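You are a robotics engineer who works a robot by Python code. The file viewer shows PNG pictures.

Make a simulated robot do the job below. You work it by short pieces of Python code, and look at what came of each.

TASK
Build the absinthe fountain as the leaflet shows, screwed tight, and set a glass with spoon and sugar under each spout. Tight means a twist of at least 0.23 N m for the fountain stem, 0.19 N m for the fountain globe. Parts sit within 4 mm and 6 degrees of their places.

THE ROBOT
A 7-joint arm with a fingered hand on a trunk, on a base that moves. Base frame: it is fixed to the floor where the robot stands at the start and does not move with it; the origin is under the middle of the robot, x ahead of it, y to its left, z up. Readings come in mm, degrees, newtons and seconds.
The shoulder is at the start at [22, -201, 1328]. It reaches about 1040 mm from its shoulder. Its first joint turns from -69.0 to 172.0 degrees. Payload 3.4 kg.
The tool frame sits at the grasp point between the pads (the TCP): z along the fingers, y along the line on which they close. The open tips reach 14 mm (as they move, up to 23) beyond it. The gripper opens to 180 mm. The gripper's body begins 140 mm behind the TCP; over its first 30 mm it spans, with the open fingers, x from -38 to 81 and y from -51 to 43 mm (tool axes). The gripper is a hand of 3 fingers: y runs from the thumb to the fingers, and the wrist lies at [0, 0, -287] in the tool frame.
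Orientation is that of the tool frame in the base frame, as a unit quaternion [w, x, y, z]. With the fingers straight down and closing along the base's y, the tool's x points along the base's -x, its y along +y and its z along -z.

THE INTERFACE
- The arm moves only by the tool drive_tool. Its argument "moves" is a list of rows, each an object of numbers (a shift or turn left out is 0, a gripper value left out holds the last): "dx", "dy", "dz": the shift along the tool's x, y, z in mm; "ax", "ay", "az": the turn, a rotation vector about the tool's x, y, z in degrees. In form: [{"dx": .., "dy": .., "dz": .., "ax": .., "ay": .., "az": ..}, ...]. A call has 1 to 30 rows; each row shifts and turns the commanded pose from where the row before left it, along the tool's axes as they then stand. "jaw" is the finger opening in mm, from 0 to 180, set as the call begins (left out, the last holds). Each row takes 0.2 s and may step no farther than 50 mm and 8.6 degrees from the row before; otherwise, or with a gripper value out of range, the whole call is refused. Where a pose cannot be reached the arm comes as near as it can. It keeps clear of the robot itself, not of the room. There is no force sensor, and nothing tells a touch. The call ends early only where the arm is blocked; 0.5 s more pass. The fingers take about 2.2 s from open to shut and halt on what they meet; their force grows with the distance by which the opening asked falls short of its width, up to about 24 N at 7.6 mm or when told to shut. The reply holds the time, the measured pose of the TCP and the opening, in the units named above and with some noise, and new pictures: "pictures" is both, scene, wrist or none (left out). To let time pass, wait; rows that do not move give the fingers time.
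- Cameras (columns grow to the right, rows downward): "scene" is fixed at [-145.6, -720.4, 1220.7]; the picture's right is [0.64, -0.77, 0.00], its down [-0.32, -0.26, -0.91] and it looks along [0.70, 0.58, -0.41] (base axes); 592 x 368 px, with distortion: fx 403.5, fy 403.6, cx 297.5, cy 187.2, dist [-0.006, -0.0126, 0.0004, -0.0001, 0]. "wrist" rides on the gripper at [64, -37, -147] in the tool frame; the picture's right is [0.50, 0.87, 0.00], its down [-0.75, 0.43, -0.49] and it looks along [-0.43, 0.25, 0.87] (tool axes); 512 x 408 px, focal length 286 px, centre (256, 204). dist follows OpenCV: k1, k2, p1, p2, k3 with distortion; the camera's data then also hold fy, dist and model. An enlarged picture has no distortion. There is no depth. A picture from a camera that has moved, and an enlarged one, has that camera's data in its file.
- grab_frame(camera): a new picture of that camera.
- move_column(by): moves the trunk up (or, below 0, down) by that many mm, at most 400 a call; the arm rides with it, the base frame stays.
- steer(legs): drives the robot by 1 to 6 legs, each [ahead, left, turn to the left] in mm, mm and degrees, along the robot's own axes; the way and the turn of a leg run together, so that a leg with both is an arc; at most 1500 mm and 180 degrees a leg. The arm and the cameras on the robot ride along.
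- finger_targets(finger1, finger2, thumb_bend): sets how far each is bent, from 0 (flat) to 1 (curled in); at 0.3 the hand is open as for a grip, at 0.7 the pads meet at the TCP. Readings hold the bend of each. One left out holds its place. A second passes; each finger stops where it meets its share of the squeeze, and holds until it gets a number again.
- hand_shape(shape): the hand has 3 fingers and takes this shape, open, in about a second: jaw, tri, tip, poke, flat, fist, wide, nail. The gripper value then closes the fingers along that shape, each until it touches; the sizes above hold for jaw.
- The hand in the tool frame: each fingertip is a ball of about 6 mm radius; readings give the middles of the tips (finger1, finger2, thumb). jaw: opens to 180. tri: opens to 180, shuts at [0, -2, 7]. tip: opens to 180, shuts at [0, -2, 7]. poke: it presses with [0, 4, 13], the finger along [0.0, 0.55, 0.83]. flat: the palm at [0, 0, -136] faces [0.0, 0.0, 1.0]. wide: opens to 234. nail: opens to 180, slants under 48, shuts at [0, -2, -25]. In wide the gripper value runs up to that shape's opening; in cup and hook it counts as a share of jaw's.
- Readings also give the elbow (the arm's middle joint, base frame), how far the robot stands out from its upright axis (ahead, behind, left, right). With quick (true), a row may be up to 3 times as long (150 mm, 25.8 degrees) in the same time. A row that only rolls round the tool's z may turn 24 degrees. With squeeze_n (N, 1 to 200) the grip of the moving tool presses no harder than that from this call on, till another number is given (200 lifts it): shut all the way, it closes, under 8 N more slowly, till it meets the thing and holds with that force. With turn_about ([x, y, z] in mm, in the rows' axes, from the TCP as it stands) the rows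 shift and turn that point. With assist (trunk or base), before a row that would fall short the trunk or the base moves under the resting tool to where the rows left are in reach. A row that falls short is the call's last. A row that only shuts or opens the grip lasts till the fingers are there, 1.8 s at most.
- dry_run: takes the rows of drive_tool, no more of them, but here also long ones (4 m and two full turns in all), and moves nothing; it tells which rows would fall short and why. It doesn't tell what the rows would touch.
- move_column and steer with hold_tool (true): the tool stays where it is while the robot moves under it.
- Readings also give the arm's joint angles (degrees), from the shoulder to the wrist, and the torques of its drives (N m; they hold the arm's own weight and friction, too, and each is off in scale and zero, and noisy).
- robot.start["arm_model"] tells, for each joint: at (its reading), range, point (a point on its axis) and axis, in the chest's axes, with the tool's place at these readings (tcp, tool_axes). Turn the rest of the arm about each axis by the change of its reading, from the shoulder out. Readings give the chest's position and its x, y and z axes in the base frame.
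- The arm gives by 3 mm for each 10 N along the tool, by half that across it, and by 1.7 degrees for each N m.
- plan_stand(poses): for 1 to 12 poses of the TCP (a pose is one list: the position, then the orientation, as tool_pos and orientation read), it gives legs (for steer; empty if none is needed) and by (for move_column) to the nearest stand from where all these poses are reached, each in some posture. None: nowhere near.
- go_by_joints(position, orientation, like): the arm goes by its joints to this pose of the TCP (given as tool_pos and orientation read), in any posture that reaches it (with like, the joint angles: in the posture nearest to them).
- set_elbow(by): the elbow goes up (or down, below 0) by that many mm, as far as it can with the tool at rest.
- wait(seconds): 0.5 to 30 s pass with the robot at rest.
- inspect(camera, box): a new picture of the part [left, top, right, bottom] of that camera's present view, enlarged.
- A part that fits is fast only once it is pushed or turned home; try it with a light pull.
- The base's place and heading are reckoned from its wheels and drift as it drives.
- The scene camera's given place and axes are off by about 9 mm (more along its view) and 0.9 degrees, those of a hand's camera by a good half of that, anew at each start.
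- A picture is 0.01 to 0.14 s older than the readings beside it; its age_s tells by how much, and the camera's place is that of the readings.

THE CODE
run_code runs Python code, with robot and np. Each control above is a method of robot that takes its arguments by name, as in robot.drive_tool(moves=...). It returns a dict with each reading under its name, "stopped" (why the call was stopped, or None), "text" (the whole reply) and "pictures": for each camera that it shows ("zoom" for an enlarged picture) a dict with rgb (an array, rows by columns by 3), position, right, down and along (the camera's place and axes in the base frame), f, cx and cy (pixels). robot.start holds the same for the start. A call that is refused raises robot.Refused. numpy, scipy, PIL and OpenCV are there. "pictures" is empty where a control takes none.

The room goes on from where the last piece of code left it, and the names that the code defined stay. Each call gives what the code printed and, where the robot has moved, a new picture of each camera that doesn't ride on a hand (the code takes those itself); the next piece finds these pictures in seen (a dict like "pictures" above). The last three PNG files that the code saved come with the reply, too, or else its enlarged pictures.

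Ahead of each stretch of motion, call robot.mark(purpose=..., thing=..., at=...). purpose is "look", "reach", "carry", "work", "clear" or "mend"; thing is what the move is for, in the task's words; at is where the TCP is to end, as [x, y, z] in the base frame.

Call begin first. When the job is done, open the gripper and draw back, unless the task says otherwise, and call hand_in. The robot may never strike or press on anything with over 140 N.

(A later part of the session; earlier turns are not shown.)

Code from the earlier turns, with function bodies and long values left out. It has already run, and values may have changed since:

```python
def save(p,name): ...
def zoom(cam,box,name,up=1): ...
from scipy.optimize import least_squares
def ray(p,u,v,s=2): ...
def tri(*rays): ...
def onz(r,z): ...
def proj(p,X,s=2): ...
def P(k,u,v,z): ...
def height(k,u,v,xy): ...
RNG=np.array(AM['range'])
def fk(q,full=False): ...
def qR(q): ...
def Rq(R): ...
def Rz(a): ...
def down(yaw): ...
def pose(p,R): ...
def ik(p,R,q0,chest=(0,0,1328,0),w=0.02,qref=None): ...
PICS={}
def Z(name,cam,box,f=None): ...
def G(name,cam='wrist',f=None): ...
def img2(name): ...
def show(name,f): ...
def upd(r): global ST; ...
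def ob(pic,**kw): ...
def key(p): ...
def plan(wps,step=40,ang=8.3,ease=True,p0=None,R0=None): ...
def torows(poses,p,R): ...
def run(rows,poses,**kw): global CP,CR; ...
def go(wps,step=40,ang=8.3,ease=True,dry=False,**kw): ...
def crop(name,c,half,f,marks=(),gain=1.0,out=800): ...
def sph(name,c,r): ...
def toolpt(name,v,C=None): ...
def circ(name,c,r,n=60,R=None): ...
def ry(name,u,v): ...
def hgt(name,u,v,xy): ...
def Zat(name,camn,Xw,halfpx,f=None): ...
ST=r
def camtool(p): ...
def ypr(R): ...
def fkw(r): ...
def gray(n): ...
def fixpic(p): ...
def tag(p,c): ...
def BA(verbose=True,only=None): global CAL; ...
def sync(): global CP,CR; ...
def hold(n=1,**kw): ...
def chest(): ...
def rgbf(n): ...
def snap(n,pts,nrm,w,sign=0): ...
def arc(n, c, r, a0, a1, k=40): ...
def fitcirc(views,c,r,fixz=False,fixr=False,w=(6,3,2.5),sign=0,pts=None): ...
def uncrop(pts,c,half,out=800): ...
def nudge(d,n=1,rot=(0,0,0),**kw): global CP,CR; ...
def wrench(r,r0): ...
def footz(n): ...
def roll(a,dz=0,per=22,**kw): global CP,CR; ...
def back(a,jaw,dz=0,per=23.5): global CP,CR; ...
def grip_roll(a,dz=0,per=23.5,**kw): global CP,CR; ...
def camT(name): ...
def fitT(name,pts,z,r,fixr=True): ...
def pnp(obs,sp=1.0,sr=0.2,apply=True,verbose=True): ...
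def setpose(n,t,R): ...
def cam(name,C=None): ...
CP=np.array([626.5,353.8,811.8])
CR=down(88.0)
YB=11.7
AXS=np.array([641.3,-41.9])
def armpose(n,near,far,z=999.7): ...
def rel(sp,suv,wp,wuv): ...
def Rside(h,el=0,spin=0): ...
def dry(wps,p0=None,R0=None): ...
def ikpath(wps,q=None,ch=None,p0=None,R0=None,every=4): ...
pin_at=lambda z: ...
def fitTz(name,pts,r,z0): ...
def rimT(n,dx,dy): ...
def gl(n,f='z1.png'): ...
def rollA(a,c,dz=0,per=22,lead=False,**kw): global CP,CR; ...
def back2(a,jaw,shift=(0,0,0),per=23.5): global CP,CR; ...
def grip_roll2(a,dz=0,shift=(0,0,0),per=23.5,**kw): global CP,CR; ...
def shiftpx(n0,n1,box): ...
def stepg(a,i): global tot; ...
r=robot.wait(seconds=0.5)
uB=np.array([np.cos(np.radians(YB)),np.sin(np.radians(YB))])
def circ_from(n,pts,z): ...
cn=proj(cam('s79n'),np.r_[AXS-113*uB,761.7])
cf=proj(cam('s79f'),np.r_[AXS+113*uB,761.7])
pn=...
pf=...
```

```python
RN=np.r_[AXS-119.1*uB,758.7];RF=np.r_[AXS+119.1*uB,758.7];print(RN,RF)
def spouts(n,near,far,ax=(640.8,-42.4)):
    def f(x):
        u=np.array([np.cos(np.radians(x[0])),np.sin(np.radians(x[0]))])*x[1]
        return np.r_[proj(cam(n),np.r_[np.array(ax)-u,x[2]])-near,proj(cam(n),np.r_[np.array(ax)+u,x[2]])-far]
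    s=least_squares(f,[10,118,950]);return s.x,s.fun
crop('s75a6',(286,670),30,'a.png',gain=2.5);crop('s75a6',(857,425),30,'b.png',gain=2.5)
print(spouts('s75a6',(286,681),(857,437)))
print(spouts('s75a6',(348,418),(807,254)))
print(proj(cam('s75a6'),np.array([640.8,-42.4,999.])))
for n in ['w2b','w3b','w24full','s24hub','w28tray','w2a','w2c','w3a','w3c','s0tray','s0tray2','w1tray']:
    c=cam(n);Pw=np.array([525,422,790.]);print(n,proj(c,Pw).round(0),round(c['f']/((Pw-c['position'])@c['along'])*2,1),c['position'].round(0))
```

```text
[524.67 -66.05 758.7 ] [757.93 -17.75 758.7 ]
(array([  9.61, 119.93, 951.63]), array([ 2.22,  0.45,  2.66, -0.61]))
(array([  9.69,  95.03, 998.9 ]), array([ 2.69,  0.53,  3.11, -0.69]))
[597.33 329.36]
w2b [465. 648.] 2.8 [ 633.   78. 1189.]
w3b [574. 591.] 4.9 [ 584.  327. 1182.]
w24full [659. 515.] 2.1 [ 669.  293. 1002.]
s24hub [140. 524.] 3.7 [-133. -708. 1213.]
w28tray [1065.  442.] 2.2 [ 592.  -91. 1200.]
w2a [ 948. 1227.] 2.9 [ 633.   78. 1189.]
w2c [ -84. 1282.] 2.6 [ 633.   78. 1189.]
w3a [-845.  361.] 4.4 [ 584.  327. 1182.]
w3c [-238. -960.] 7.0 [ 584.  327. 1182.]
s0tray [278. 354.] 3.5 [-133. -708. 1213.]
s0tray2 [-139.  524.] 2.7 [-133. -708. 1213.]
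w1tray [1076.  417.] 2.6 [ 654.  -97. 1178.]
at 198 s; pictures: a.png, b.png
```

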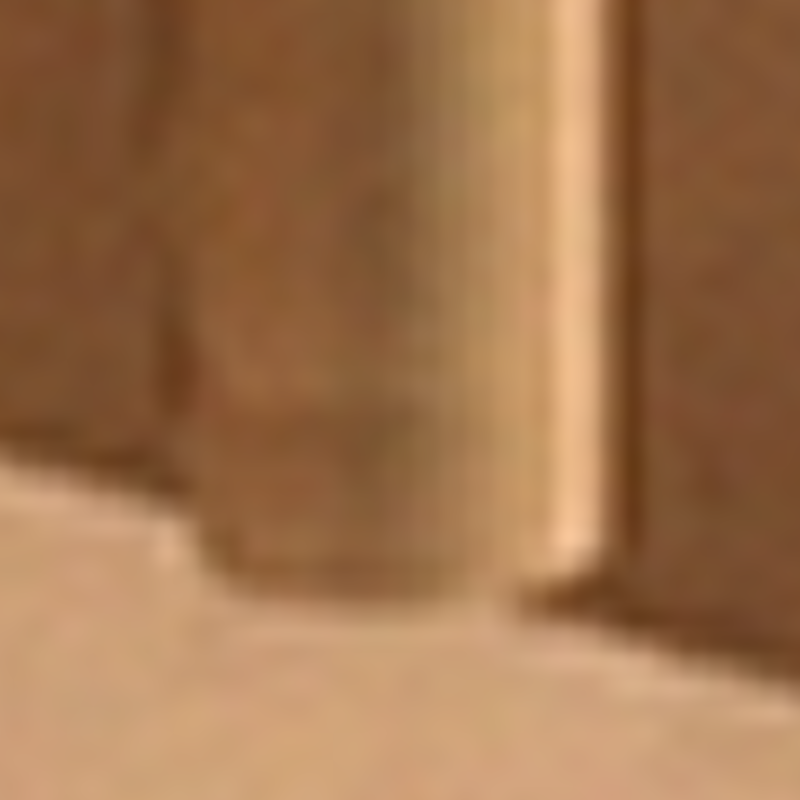

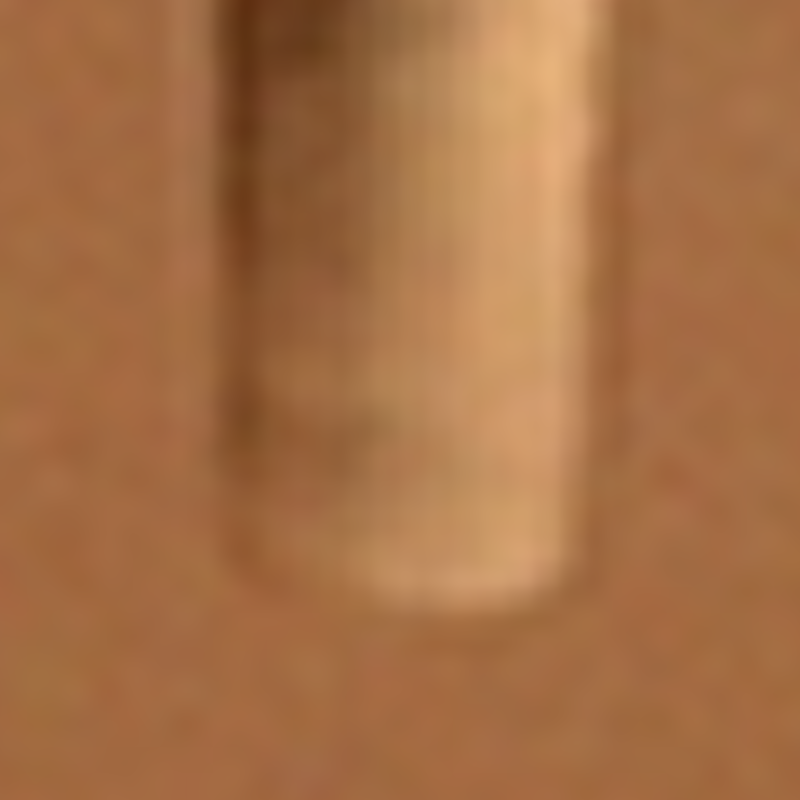

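```python
crop('w3b',(574,591),250,'a.png',gain=1.5);crop('w2b',(465,648),160,'b.png',gain=1.5);crop('s77lid',(620,370),200,'c.png',gain=2.5)
```

```text
at 198 s; pictures: a.png, b.png, c.png
```

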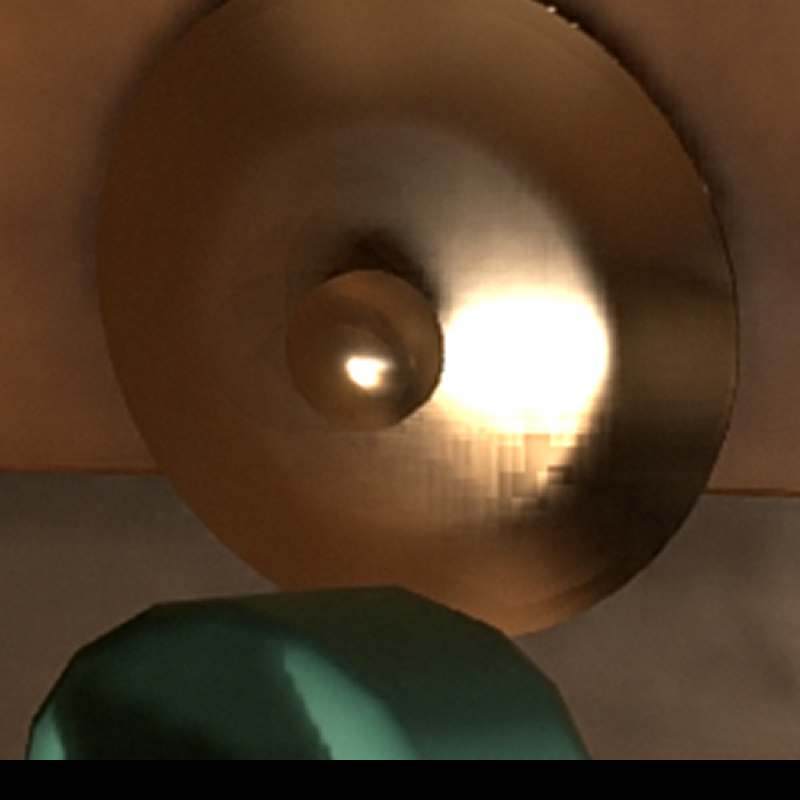

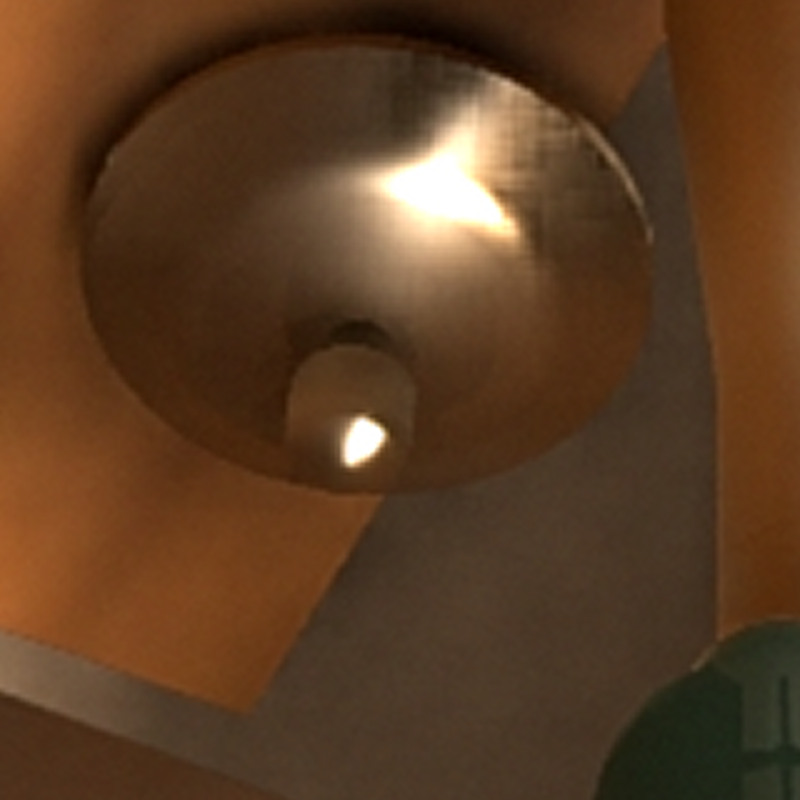

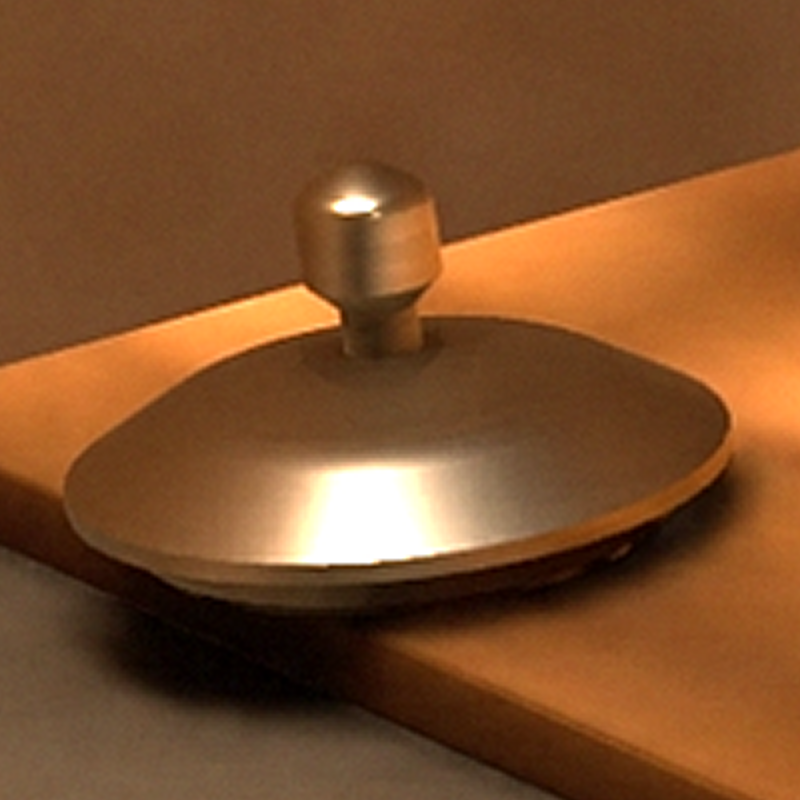

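```python
e1=uncrop([(98,260),(130,110),(220,5),(560,8),(660,105),(738,330),(700,510),(560,625),(280,590),(160,468)],(574,591),250)
e2=uncrop([(84,250),(110,158),(230,65),(370,42),(570,115),(652,240),(600,400),(400,494),(220,455),(120,365)],(465,648),160)
e3=uncrop([(66,500),(120,548),(330,565),(560,530),(690,475),(733,425)],(620,370),200)
c,r_,_=fitcirc(None,(526,421,765),41,pts=[('w3b',e1),('w2b',e2),('s77lid',e3)])
LID=c
k=tri(ry('w3b',*uncrop([(365,350)],(574,591),250)[0]),ry('w2b',*uncrop([(351,408)],(465,648),160)[0]),ry('s77lid',*uncrop([(368,238)],(620,370),200)[0]));print(k)
for uv in [(360,163),(365,200),(372,278),(378,312),(385,348)]:
    print(uv,hgt('s77lid',*uncrop([uv],(620,370),200)[0],k[0]))
crop('s77lid',(620,370),200,'c.png',gain=2.5,marks=[circ('s77lid',c,r_),circ('s77lid',np.r_[c[:2],753.4],35),circ('s77lid',np.r_[k[0][:2],k[0][2]-5],8.8),circ('s77lid',np.r_[k[0][:2],k[0][2]+5],8.8)])
Zat('s80rim','scene',(641,-42,1130),49);crop('s80rim',proj(cam('s80rim'),np.array([641,-42,1140.])),260,'a.png',gain=2.5,marks=[circ('s80rim',(641.3,-41.9,1149),39.7)])
print(rimT('w77full',0,0) if 0 else '')
```

```text
circle [531.52 423.57 765.03] 43.04 rms 1.33 28
(array([531.75, 423.78, 794.8 ]), [0.55, 1.12, 0.68])
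(360, 163) (array([531.94, 423.67, 805.9 ]), np.float64(0.26595217408535987))
(365, 200) (array([531.86, 423.71, 800.75]), np.float64(0.26638482962572496))
(372, 278) (array([531.32, 424.03, 789.88]), np.float64(0.2672684455614936))
(378, 312) (array([531.4 , 423.99, 785.08]), np.float64(0.26768308219591275))
(385, 348) (array([531.55, 423.89, 779.97]), np.float64(0.2681295958139188))
at 198 s; pictures: c.png, a.png
```

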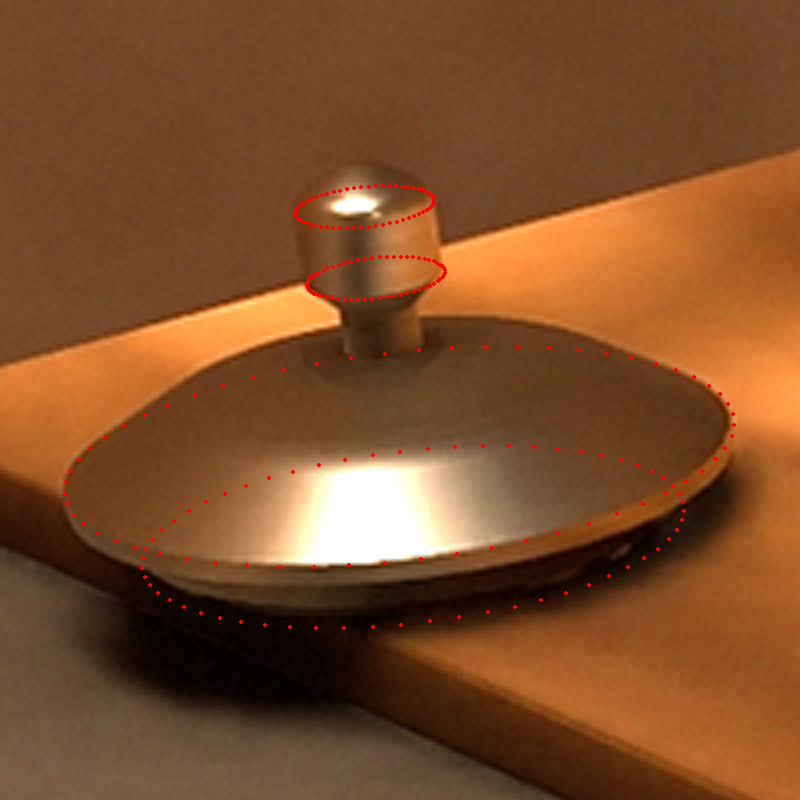

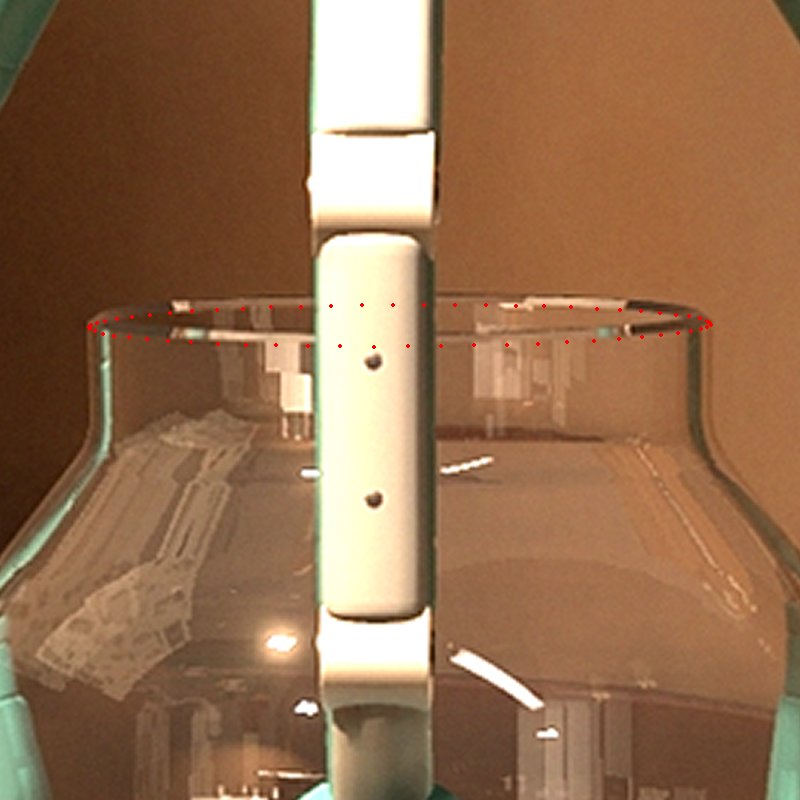

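```python
sB=np.array([-uB[1],uB[0]])
TAPN=AXS-95*np.array([np.cos(np.radians(9.65)),np.sin(np.radians(9.65))])
PN0=np.r_[TAPN+(30+76.5)*sB,1019.]
print(PN0,RNG)
A=np.r_[CP[:2],1178]
wp1=[(np.r_[CP[:2],1150],None,30),(np.r_[CP[:2]+0.12*(PN0[:2]-CP[:2]),1180],down(58)),(np.r_[CP[:2]+0.8*(PN0[:2]-CP[:2]),1178],down(25)),(np.r_[PN0[:2],1120],down(11.7)),(PN0,down(11.7),30)]
q=ikpath(wp1,every=2)
LIDP=np.array([531.7,423.7,802.])
for yw in (11.7,60):
    print('yaw',yw)
    dry([(A,down(60)),(PN0,down(11.7)),(LIDP+[0,0,60],down(yw)),(LIDP,down(yw)),(np.r_[AXS+[-60,140],1222],down(yw)),(np.r_[AXS,1222],down(yw)),(np.r_[AXS,1190],down(yw))])
```

```text
[ 526.05   46.46 1019.  ] [[ -66.  170.]
 [ -23.  147.]
 [-147.  147.]
 [   2.  144.]
 [-164.  164.]
 [-115.  115.]
 [-172.  172.]]
   0 [ 640.  -41. 1105.] [ 70. 104. -65. 110. -83.  94.  49.] elbow [ 341. -234. 1362.] e 0.0
   2 [ 638.  -40. 1161.] [ 73. 102. -58. 108. -81. 104.  53.] elbow [ 351. -232. 1360.] e 0.0
   4 [ 609.  -18. 1180.] [ 74. 103. -55. 113. -78. 106.  74.] elbow [ 345. -233. 1362.] e 0.0
   6 [ 570.   13. 1179.] [ 74. 105. -54. 122. -75. 105.  96.] elbow [ 333. -235. 1366.] e 0.0
   8 [ 535.   40. 1157.] [ 73. 107. -55. 130. -74. 100. 118.] elbow [ 321. -237. 1371.] e 0.0
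   10 [ 526.   46. 1087.] [ 69. 109. -65. 135. -81.  89. 125.] elbow [ 310. -237. 1376.] e 0.0
   12 [ 526.   46. 1031.] [ 65. 109. -72. 135. -88.  81. 126.] elbow [ 316. -237. 1376.] e 0.0
   13 [ 526.   46. 1019.] [ 64. 108. -73. 135. -90.  79. 127.] elbow [ 320. -236. 1375.] e 0.0
yaw 11.7
would fall short: row 6, 7 (row 6: joint 1, 6 at its end (1 is at the shoulder); short by 122.0 mm and 0.0 degrees; another posture of the arm reaches the last pose; with assist the robot looks for a place from which the rows are in reach)
fingertips at the last pose, as now bent (base frame): [[582.0, -23.0, 1182.0], [691.0, 1.0, 1183.0], [655.0, -106.0, 1183.0]]
yaw 60
would fall short: row 6, 7 (row 6: joint 1, 6 at its end (1 is at the shoulder); short by 122.0 mm and 0.0 degrees; another posture of the arm reaches the last pose; with assist the robot looks for a place from which the rows are in reach)
fingertips at the last pose, as now bent (base frame): [[587.0, -75.0, 1182.0], [642.0, 23.0, 1183.0], [698.0, -75.0, 1183.0]]
at 198 s; pictures: scene
```

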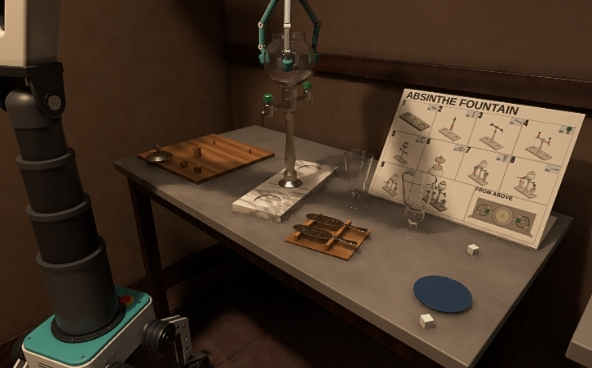

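```python
robot.mark(purpose='clear',thing='fountain globe',at=[640,-41,1179])
r=hold(1,jaw=140)
p_before=np.array(r['tool_pos'])
r=robot.move_column(by=90);upd(r);print(r['text'])
print(CP,np.array(r['tool_pos'])-p_before)
G('w81full','wrist','a.png');Zat('s81a','scene',(640.8,-42.4,990),50,'b.png')
print(shiftpx('s74a','s81a',(240,270,440,640)),shiftpx('s74a','s81a',(745,190,900,460)))
```

```text
t 199.0 stop None tcp [642.0, -41.9, 1088.6] ypr [68.08  0.09  0.06] gap 139.1
  q [70.1, 104.9, -65.4, 111.3, -83.7, 92.8, 50.1] tau [3.98, 5.12, 7.18, -0.45, 0.85, 0.06, 0.05]
  tips [[65.2, 37.9, 6.7], [-65.6, 38.6, 6.8], [0.3, -77.1, 6.3]]
t 200.7 stop None tcp [640.5, -41.5, 1180.2] ypr [68.08  0.09  0.06] gap 139.1
  q [38.0, 112.2, -44.6, 111.4, -75.6, 79.9, 47.7] tau [3.76, 11.15, 7.11, -1.99, 0.89, 0.05, -0.01]
clock: 200.7
tool_pos: [640.5, -41.5, 1180.2]
orientation: [-0.001, -0.56, 0.829, 0.0]
finger_gap: 139.1
shape: jaw
bend: [0.39, 0.39, 0.39]
fingertips: [[65.2, 37.9, 6.7], [-65.6, 38.6, 6.8], [0.3, -77.1, 6.3]]
joint angles: [38.0, 112.2, -44.6, 111.4, -75.6, 79.9, 47.7]
joint torques: [3.76, 11.15, 7.11, -1.99, 0.89, 0.05, -0.01]
elbow: [339.7, -220.6, 1524.7]
trunk travel left (down, up): [-519.0, 23.0]
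robot x, y, heading: [178.6, 327.1, 20.2]
stands out: [381.0, 285.0, 256.0, 655.0]
chest position: [179.2, 317.6, 1412.6]
chest axes: [[0.9369, 0.3496, -0.0014], [-0.3496, 0.9369, 0.0061], [0.0034, -0.0052, 1.0]]
[ 640.26  -41.36 1090.22] [-1.5  0.4 91.6]
(array([0.02, 0.35], dtype=float32), 0.916) (array([0.65, 0.03], dtype=float32), 0.922)
at 201 s; pictures: scene, a.png, b.png
```

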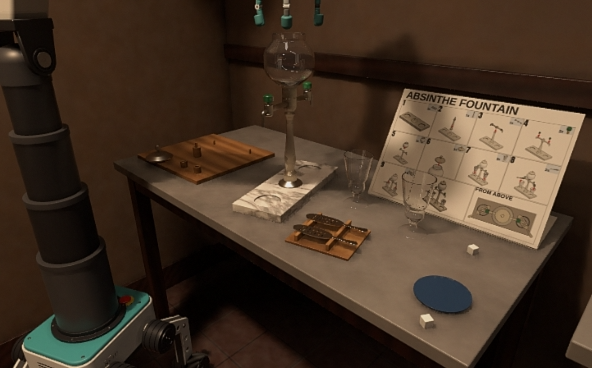

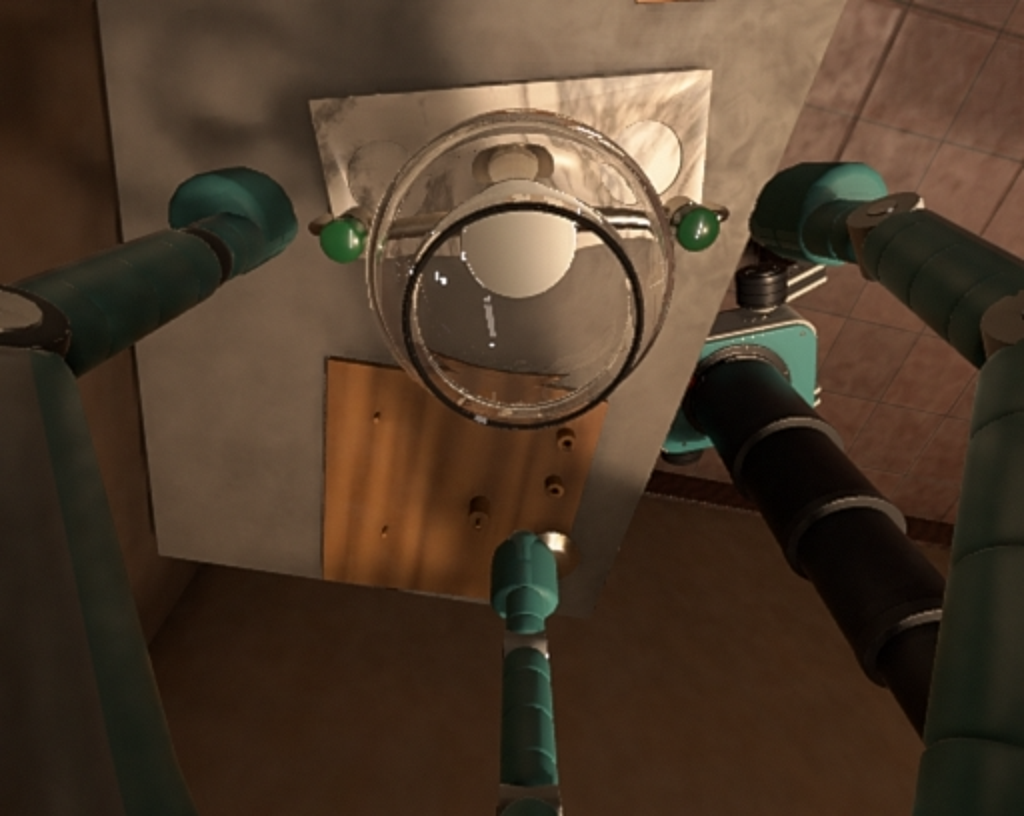

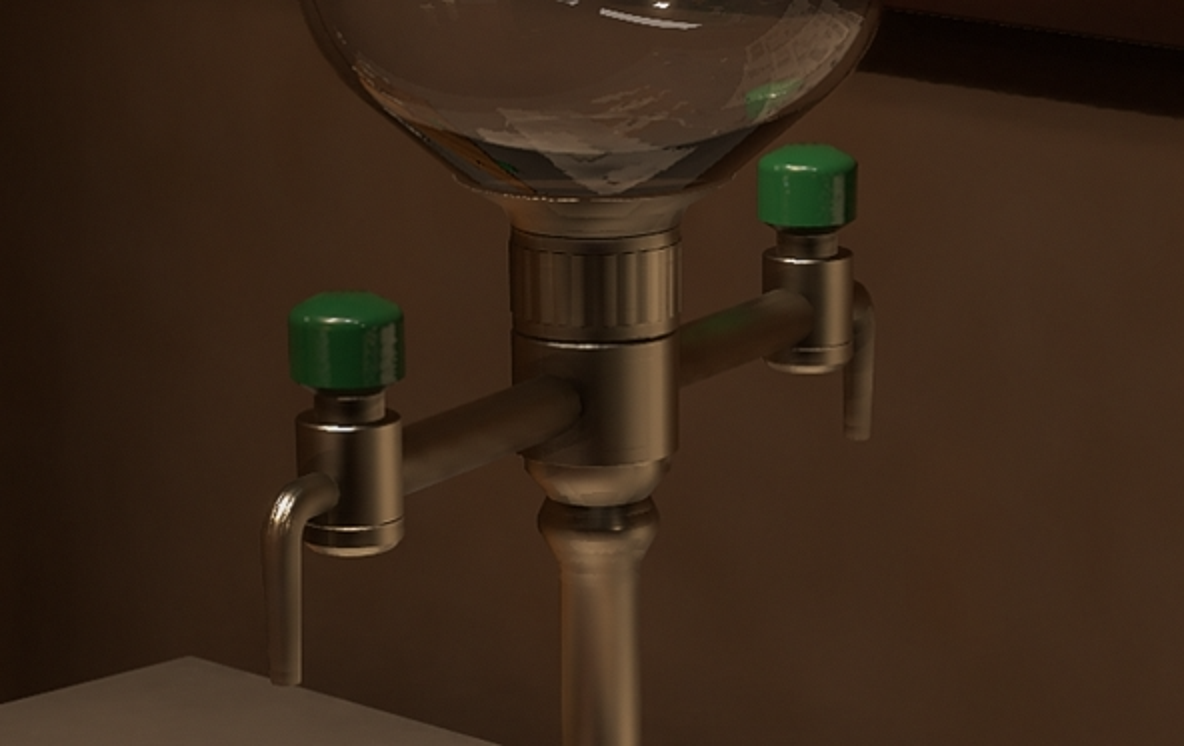

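```python
CP=CP+[0,0,90];print(CP,ypr(CR))
Z('w81z','wrist',(135,20,385,160),'a.png')
wp1=[(np.r_[CP[:2]+0.7*(PN0[:2]-CP[:2]),1178],down(30)),(np.r_[PN0[:2],1120],down(11.7)),(PN0,down(11.7),30)]
go(wp1,dry=True)
dry([(PN0,down(11.7)),(LIDP+[0,0,60],down(50)),(LIDP,down(50)),(np.r_[AXS+[-60,140],1222],down(50)),(np.r_[AXS,1222],down(50)),(np.r_[AXS,1190],down(50))])
```

```text
[ 640.26  -41.36 1180.22] [68.  0.  0.]
12 every row is in reach
fingertips at the last pose, as now bent (base frame): [[455.0, 69.0, 1011.0], [584.0, 97.0, 1011.0], [543.0, -30.0, 1011.0]]
every row is in reach
fingertips at the last pose, as now bent (base frame): [[571.0, -69.0, 1182.0], [655.0, 32.0, 1183.0], [701.0, -93.0, 1183.0]]
at 201 s; pictures: scene, a.png
```

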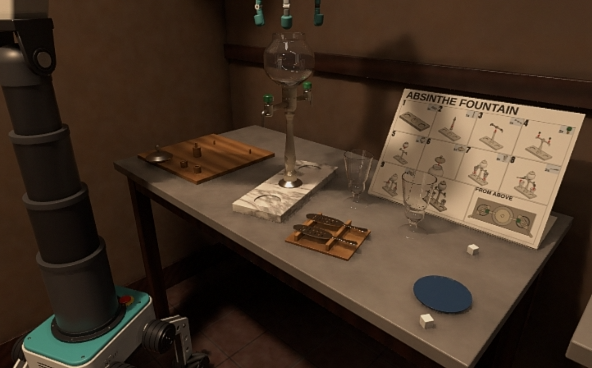

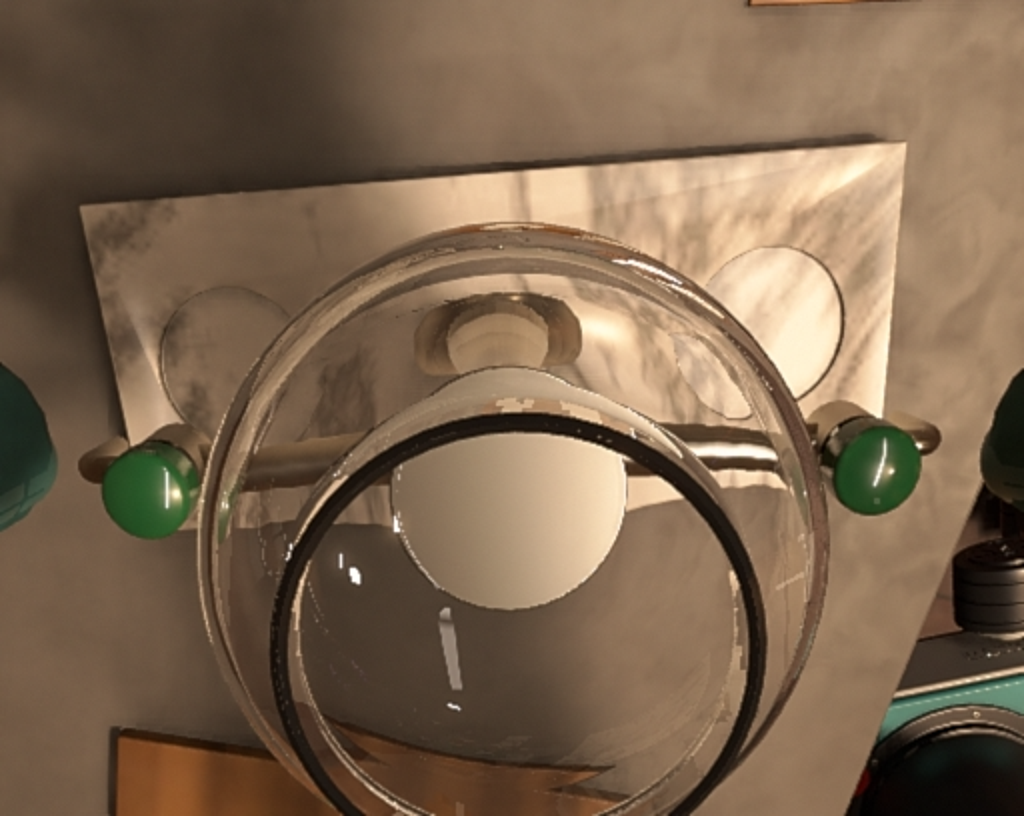

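```python
a=onz(ry('w81z',80,206),761.7);b=onz(ry('w81z',906,141),761.7);print(a,b,np.degrees(np.arctan2(*(a-b)[[1,0]])))
a=onz(ry('w81z',150,491),1013);b=onz(ry('w81z',877,468),1013);print(a,b,np.degrees(np.arctan2(*(a-b)[[1,0]])),np.linalg.norm(a-b),(a+b)/2)
robot.mark(purpose='mend',thing='spout arm',at=[float(x) for x in PN0])
r=go(wp1);R_free=r
G('w82full','wrist','a.png');Zat('s82a','scene',(640.8,-42.4,990),50,'b.png')
print(shiftpx('s81a','s82a',(240,450,440,640)),shiftpx('s81a','s82a',(745,190,900,460)))
```

```text
[825.02 -75.46 761.7 ] [ 483.22 -145.8   761.7 ] 11.629287625890617
[ 733.5   -25.92 1013.  ] [ 543.89  -57.39 1013.  ] 9.421242852066513 192.20768028068096 [ 638.69  -41.65 1013.  ]
t 203.6 stop None tcp [525.5, 44.9, 1017.0] ypr [11.93 -0.22 -0.14] gap 139.1
  q [22.8, 106.6, -53.0, 133.4, -99.6, 58.6, 134.3] tau [3.9, 10.54, 4.86, 1.6, 0.65, 0.07, 0.12]
  err [-0.55 -1.56 -2.  ] [-0.09 -0.24  0.23] rows 12
(array([-0.04,  0.02], dtype=float32), 0.997) (array([-0.05, -0.06], dtype=float32), 0.995)
at 204 s; pictures: scene, a.png, b.png
```

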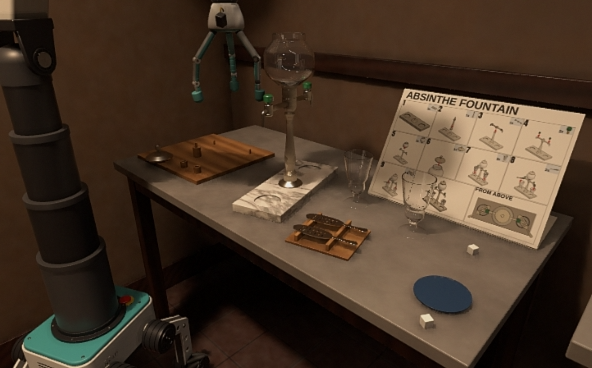

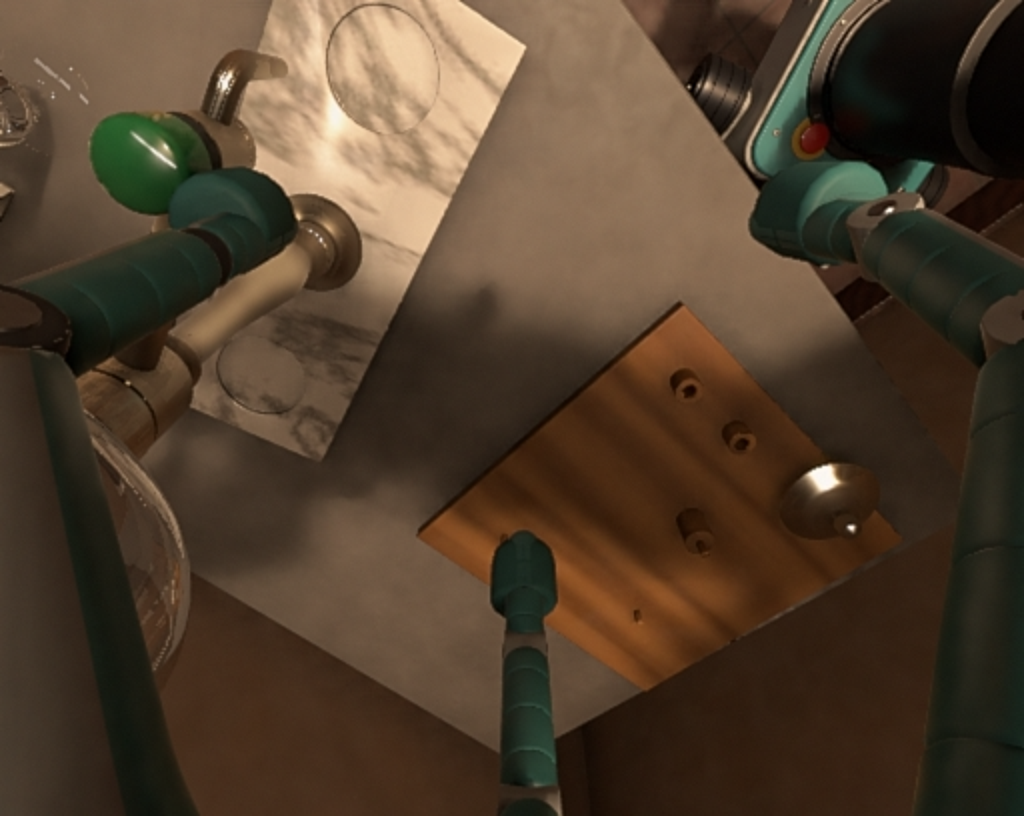

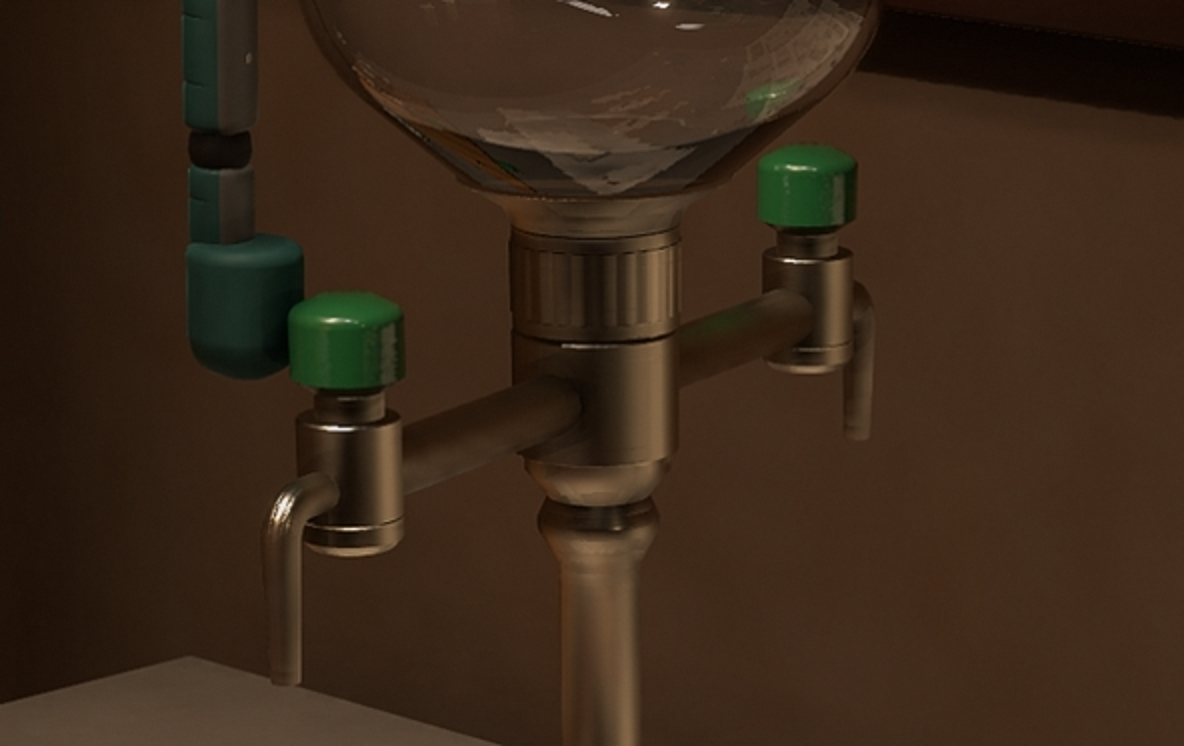

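```python
tp=np.array(ST['tool_pos']);tR=qR(ST['orientation'])
Zat('s82h','scene',tp+[0,0,75],100)
tips=[tp+tR@np.array(t) for t in ST['fingertips']];print(tips)
im=crop('s82h',(592,373),373,'a.png',gain=2.2,marks=[sph('s82h',t,6) for t in tips]+[proj(cam('s82h'),tp+tR@np.array([0,0,z])) for z in(0,-50,-100,-136,-140)],out=1100)
crop('s82a',(280,300),150,'b.png',gain=2.5,marks=[sph('s82a',tips[2],6)])
crop('w82full',(200,180),150,'c.png',gain=1.5,marks=[sph('w82full',tips[2],6),circ('w82full',np.r_[TAPN,1012],11.5)])
```

```text
[array([ 453.9 ,   68.49, 1009.96]), array([ 581.73,   96.22, 1010.35]), array([ 541.18,  -30.61, 1010.88])]
at 204 s; pictures: a.png, b.png, c.png
```

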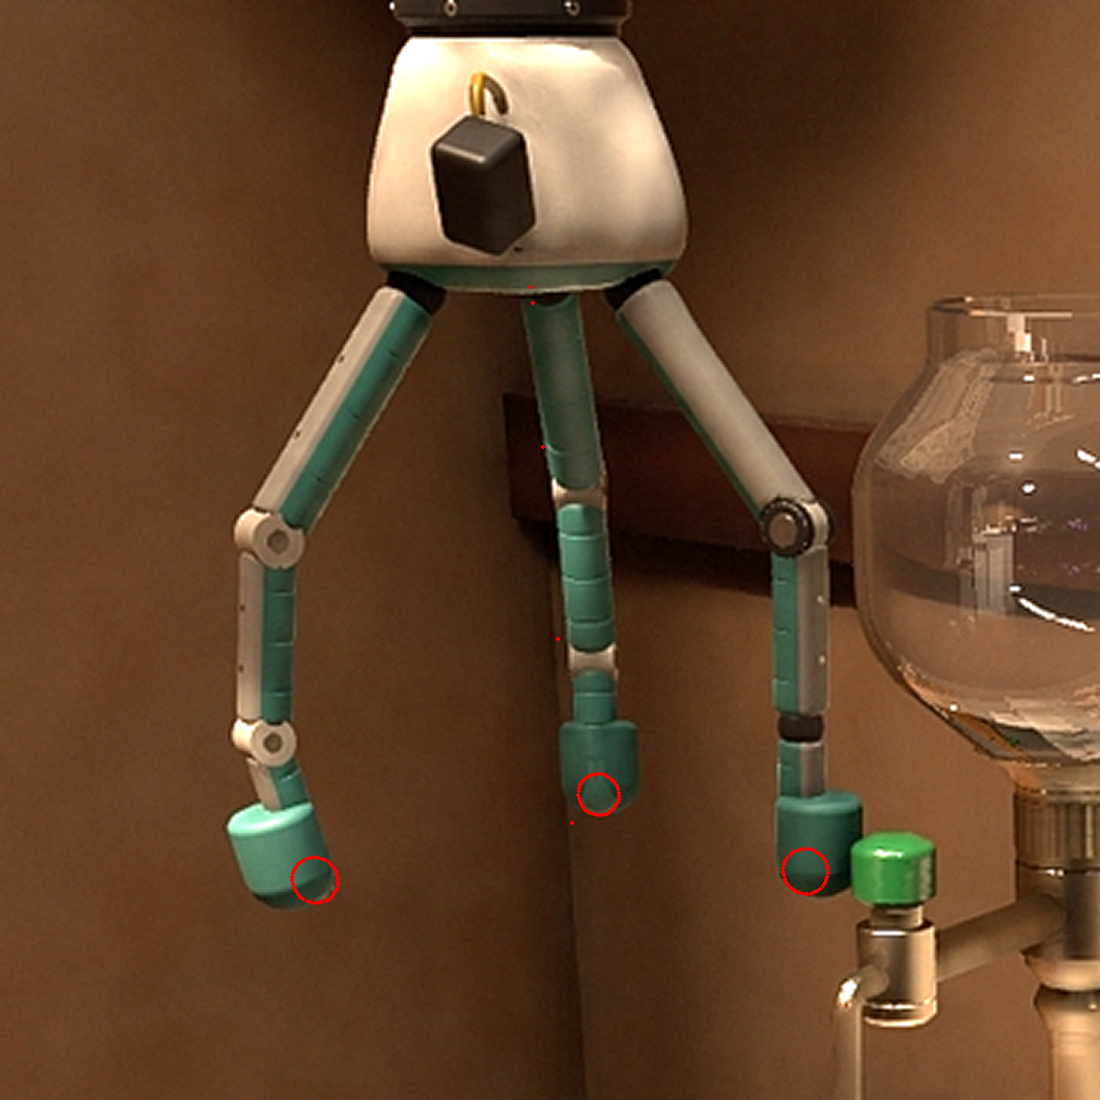

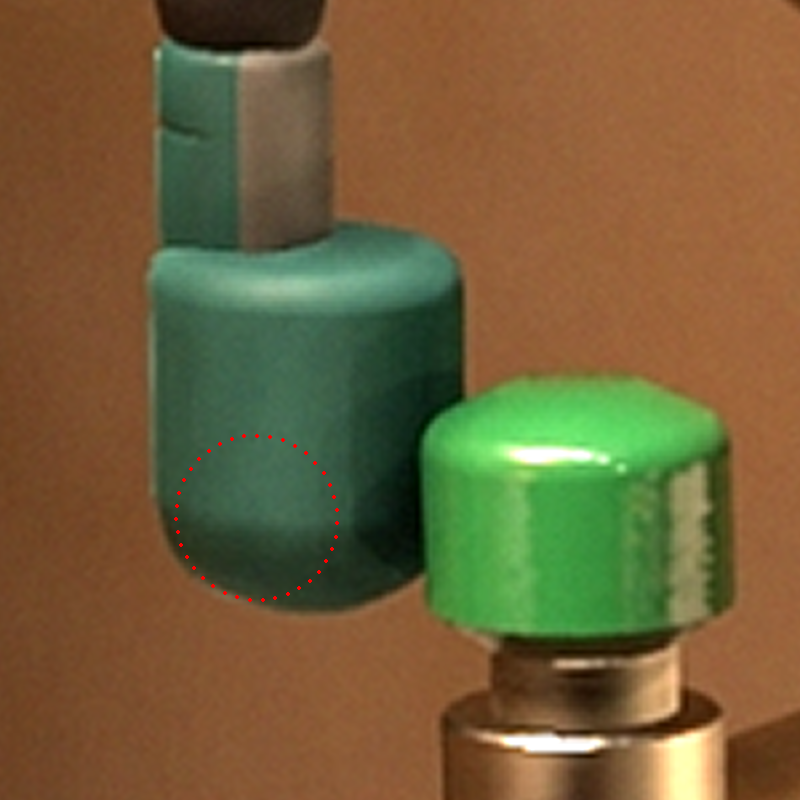

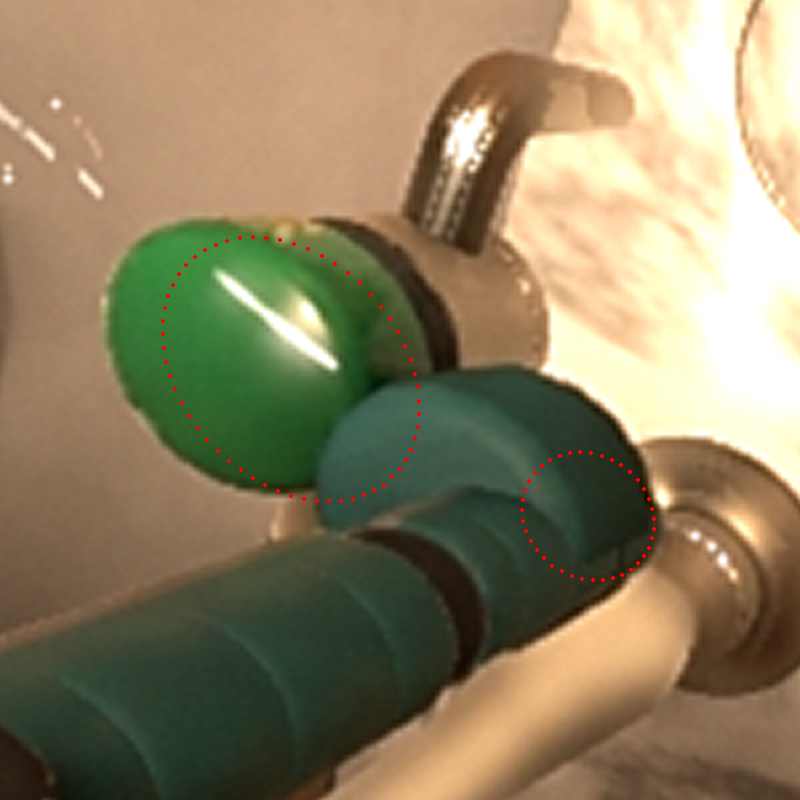

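```python
def armturn(n):
    a=shiftpx('s81a',n,(240,450,440,700))[0];b=shiftpx('s81a',n,(745,190,900,460))[0];print('px',a,b)
    return spouts(n,np.array((286,681))+0*a+[a[0]*1.1,a[1]],np.array((857,437))+[b[0]*1.1,b[1]])[0]
r=go([(CP+np.r_[-3.0*sB,0],None,3)]);print(wrench(r,R_free),r['fingertips'])
Zat('s83a','scene',(640.8,-42.4,990),50,'b.png');print(armturn('s83a'))
```

```text
t 204.3 stop None tcp [525.8, 43.5, 1017.7] ypr [11.93 -0.33 -0.15] gap 139.1
  q [22.9, 107.0, -53.2, 133.2, -99.3, 58.2, 133.8] tau [4.03, 11.0, 4.95, 1.08, 0.81, 0.05, 0.0]
  err [-0.86 -0.02 -1.3 ] [-0.08 -0.35  0.23] rows 2
(array([-1.12,  2.52, -1.3 , -0.88, -0.51, -0.12]), array([-0.03,  0.06, -1.05])) [[65.2, 37.9, 6.7], [-65.6, 38.6, 6.8], [0.3, -77.1, 6.3]]
px [-0.04  0.01] [-0.06 -0.04]
[  9.62 119.95 951.64]
at 204 s; pictures: scene, b.png
```

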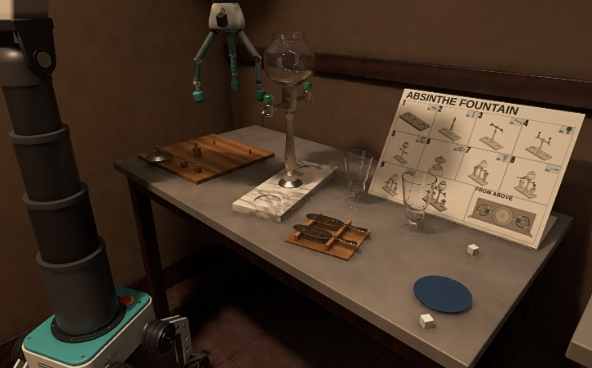

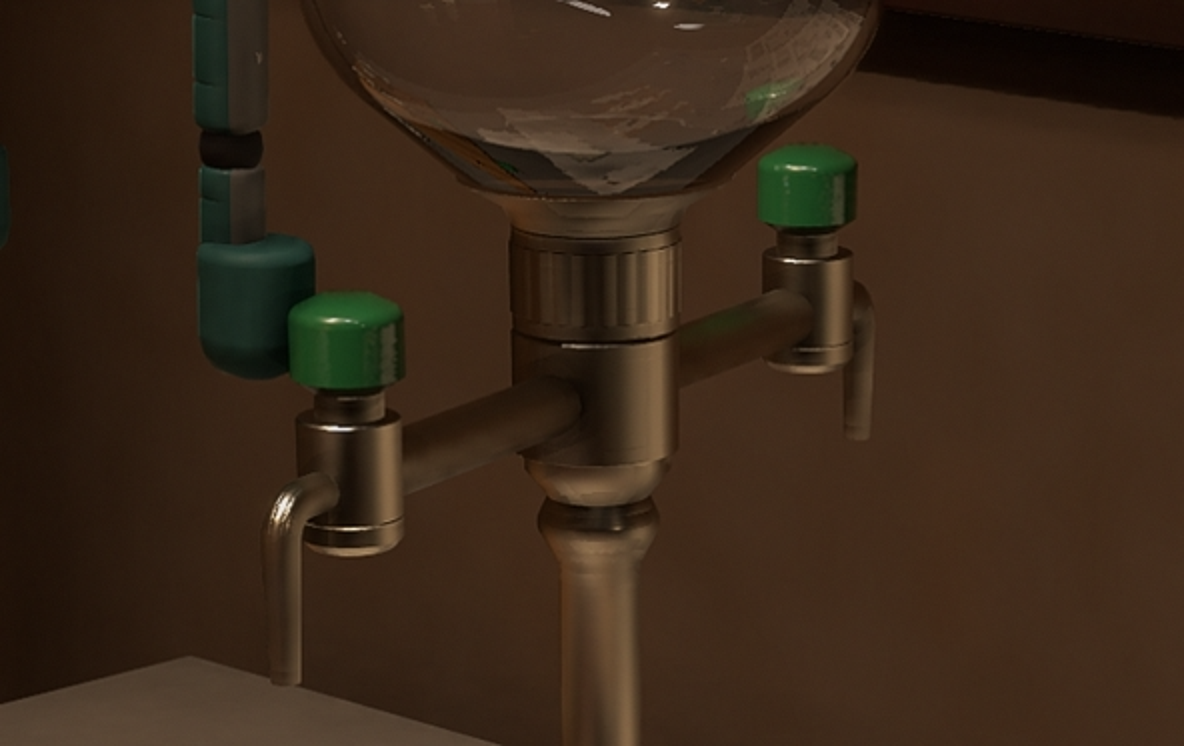

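```python
for i in range(4):
    r=go([(CP+np.r_[-3.0*sB,0],None,4)]);print(wrench(r,R_free)[1],r['fingertips'][2])
    Zat(f's84a{i}','scene',(640.8,-42.4,990),50);h=armturn(f's84a{i}');print(i,h)
    if h[0]>9.8: break
show(f's84a{i}','b.png');G('w84full','wrist');crop('w84full',(200,180),150,'c.png',gain=1.5)
```

```text
t 204.9 stop None tcp [526.7, 39.8, 1018.4] ypr [11.93 -0.33 -0.15] gap 139.1
  q [22.9, 107.8, -53.6, 132.9, -98.7, 57.4, 132.8] tau [4.07, 11.08, 4.8, 1.1, 0.78, 0.02, 0.01]
  err [-0.56 -0.79 -0.6 ] [-0.08 -0.35  0.23] rows 1
[-0.08  0.03 -0.65] [0.3, -77.1, 6.3]
px [-0.04  0.01] [-0.06 -0.06]
0 [  9.62 119.96 951.64]
t 205.4 stop None tcp [528.5, 35.6, 1020.4] ypr [11.93 -0.33 -0.15] gap 139.1
  q [22.9, 108.2, -53.9, 132.5, -98.3, 57.0, 132.1] tau [3.79, 11.31, 4.94, 0.92, 0.79, 0.06, -0.02]
  err [ 0.63 -2.05  1.4 ] [-0.08 -0.35  0.23] rows 1
[-0.1   0.24 -1.09] [0.3, -77.1, 6.3]
px [-0.05  0.01] [-0.06 -0.06]
1 [  9.62 119.96 951.64]
t 206.0 stop None tcp [529.1, 33.5, 1018.7] ypr [11.93 -0.33 -0.15] gap 139.1
  q [22.8, 108.6, -54.4, 132.2, -98.1, 56.3, 131.4] tau [3.45, 11.12, 4.82, 0.89, 0.72, 0.08, -0.01]
  err [ 0.62 -1.21 -0.3 ] [-0.08 -0.35  0.23] rows 1
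[-0.11  0.31 -0.22] [0.3, -77.1, 6.3]
px [0.06 0.05] [-0.14 -0.08]
2 [  9.63 119.97 951.64]
t 206.5 stop None tcp [531.2, 30.9, 1018.5] ypr [11.93 -0.33 -0.15] gap 139.1
  q [22.8, 109.0, -54.7, 131.9, -97.8, 55.8, 130.6] tau [3.69, 11.19, 4.92, 0.7, 0.74, 0.08, -0.01]
  err [ 2.11 -0.87 -0.5 ] [-0.08 -0.35  0.23] rows 1
[-0.24  0.4  -0.73] [0.3, -77.1, 6.3]
px [15.35  2.06] [-12.19  -1.1 ]
3 [ 11.28 119.39 951.58]
at 207 s; pictures: scene, b.png, c.png
```

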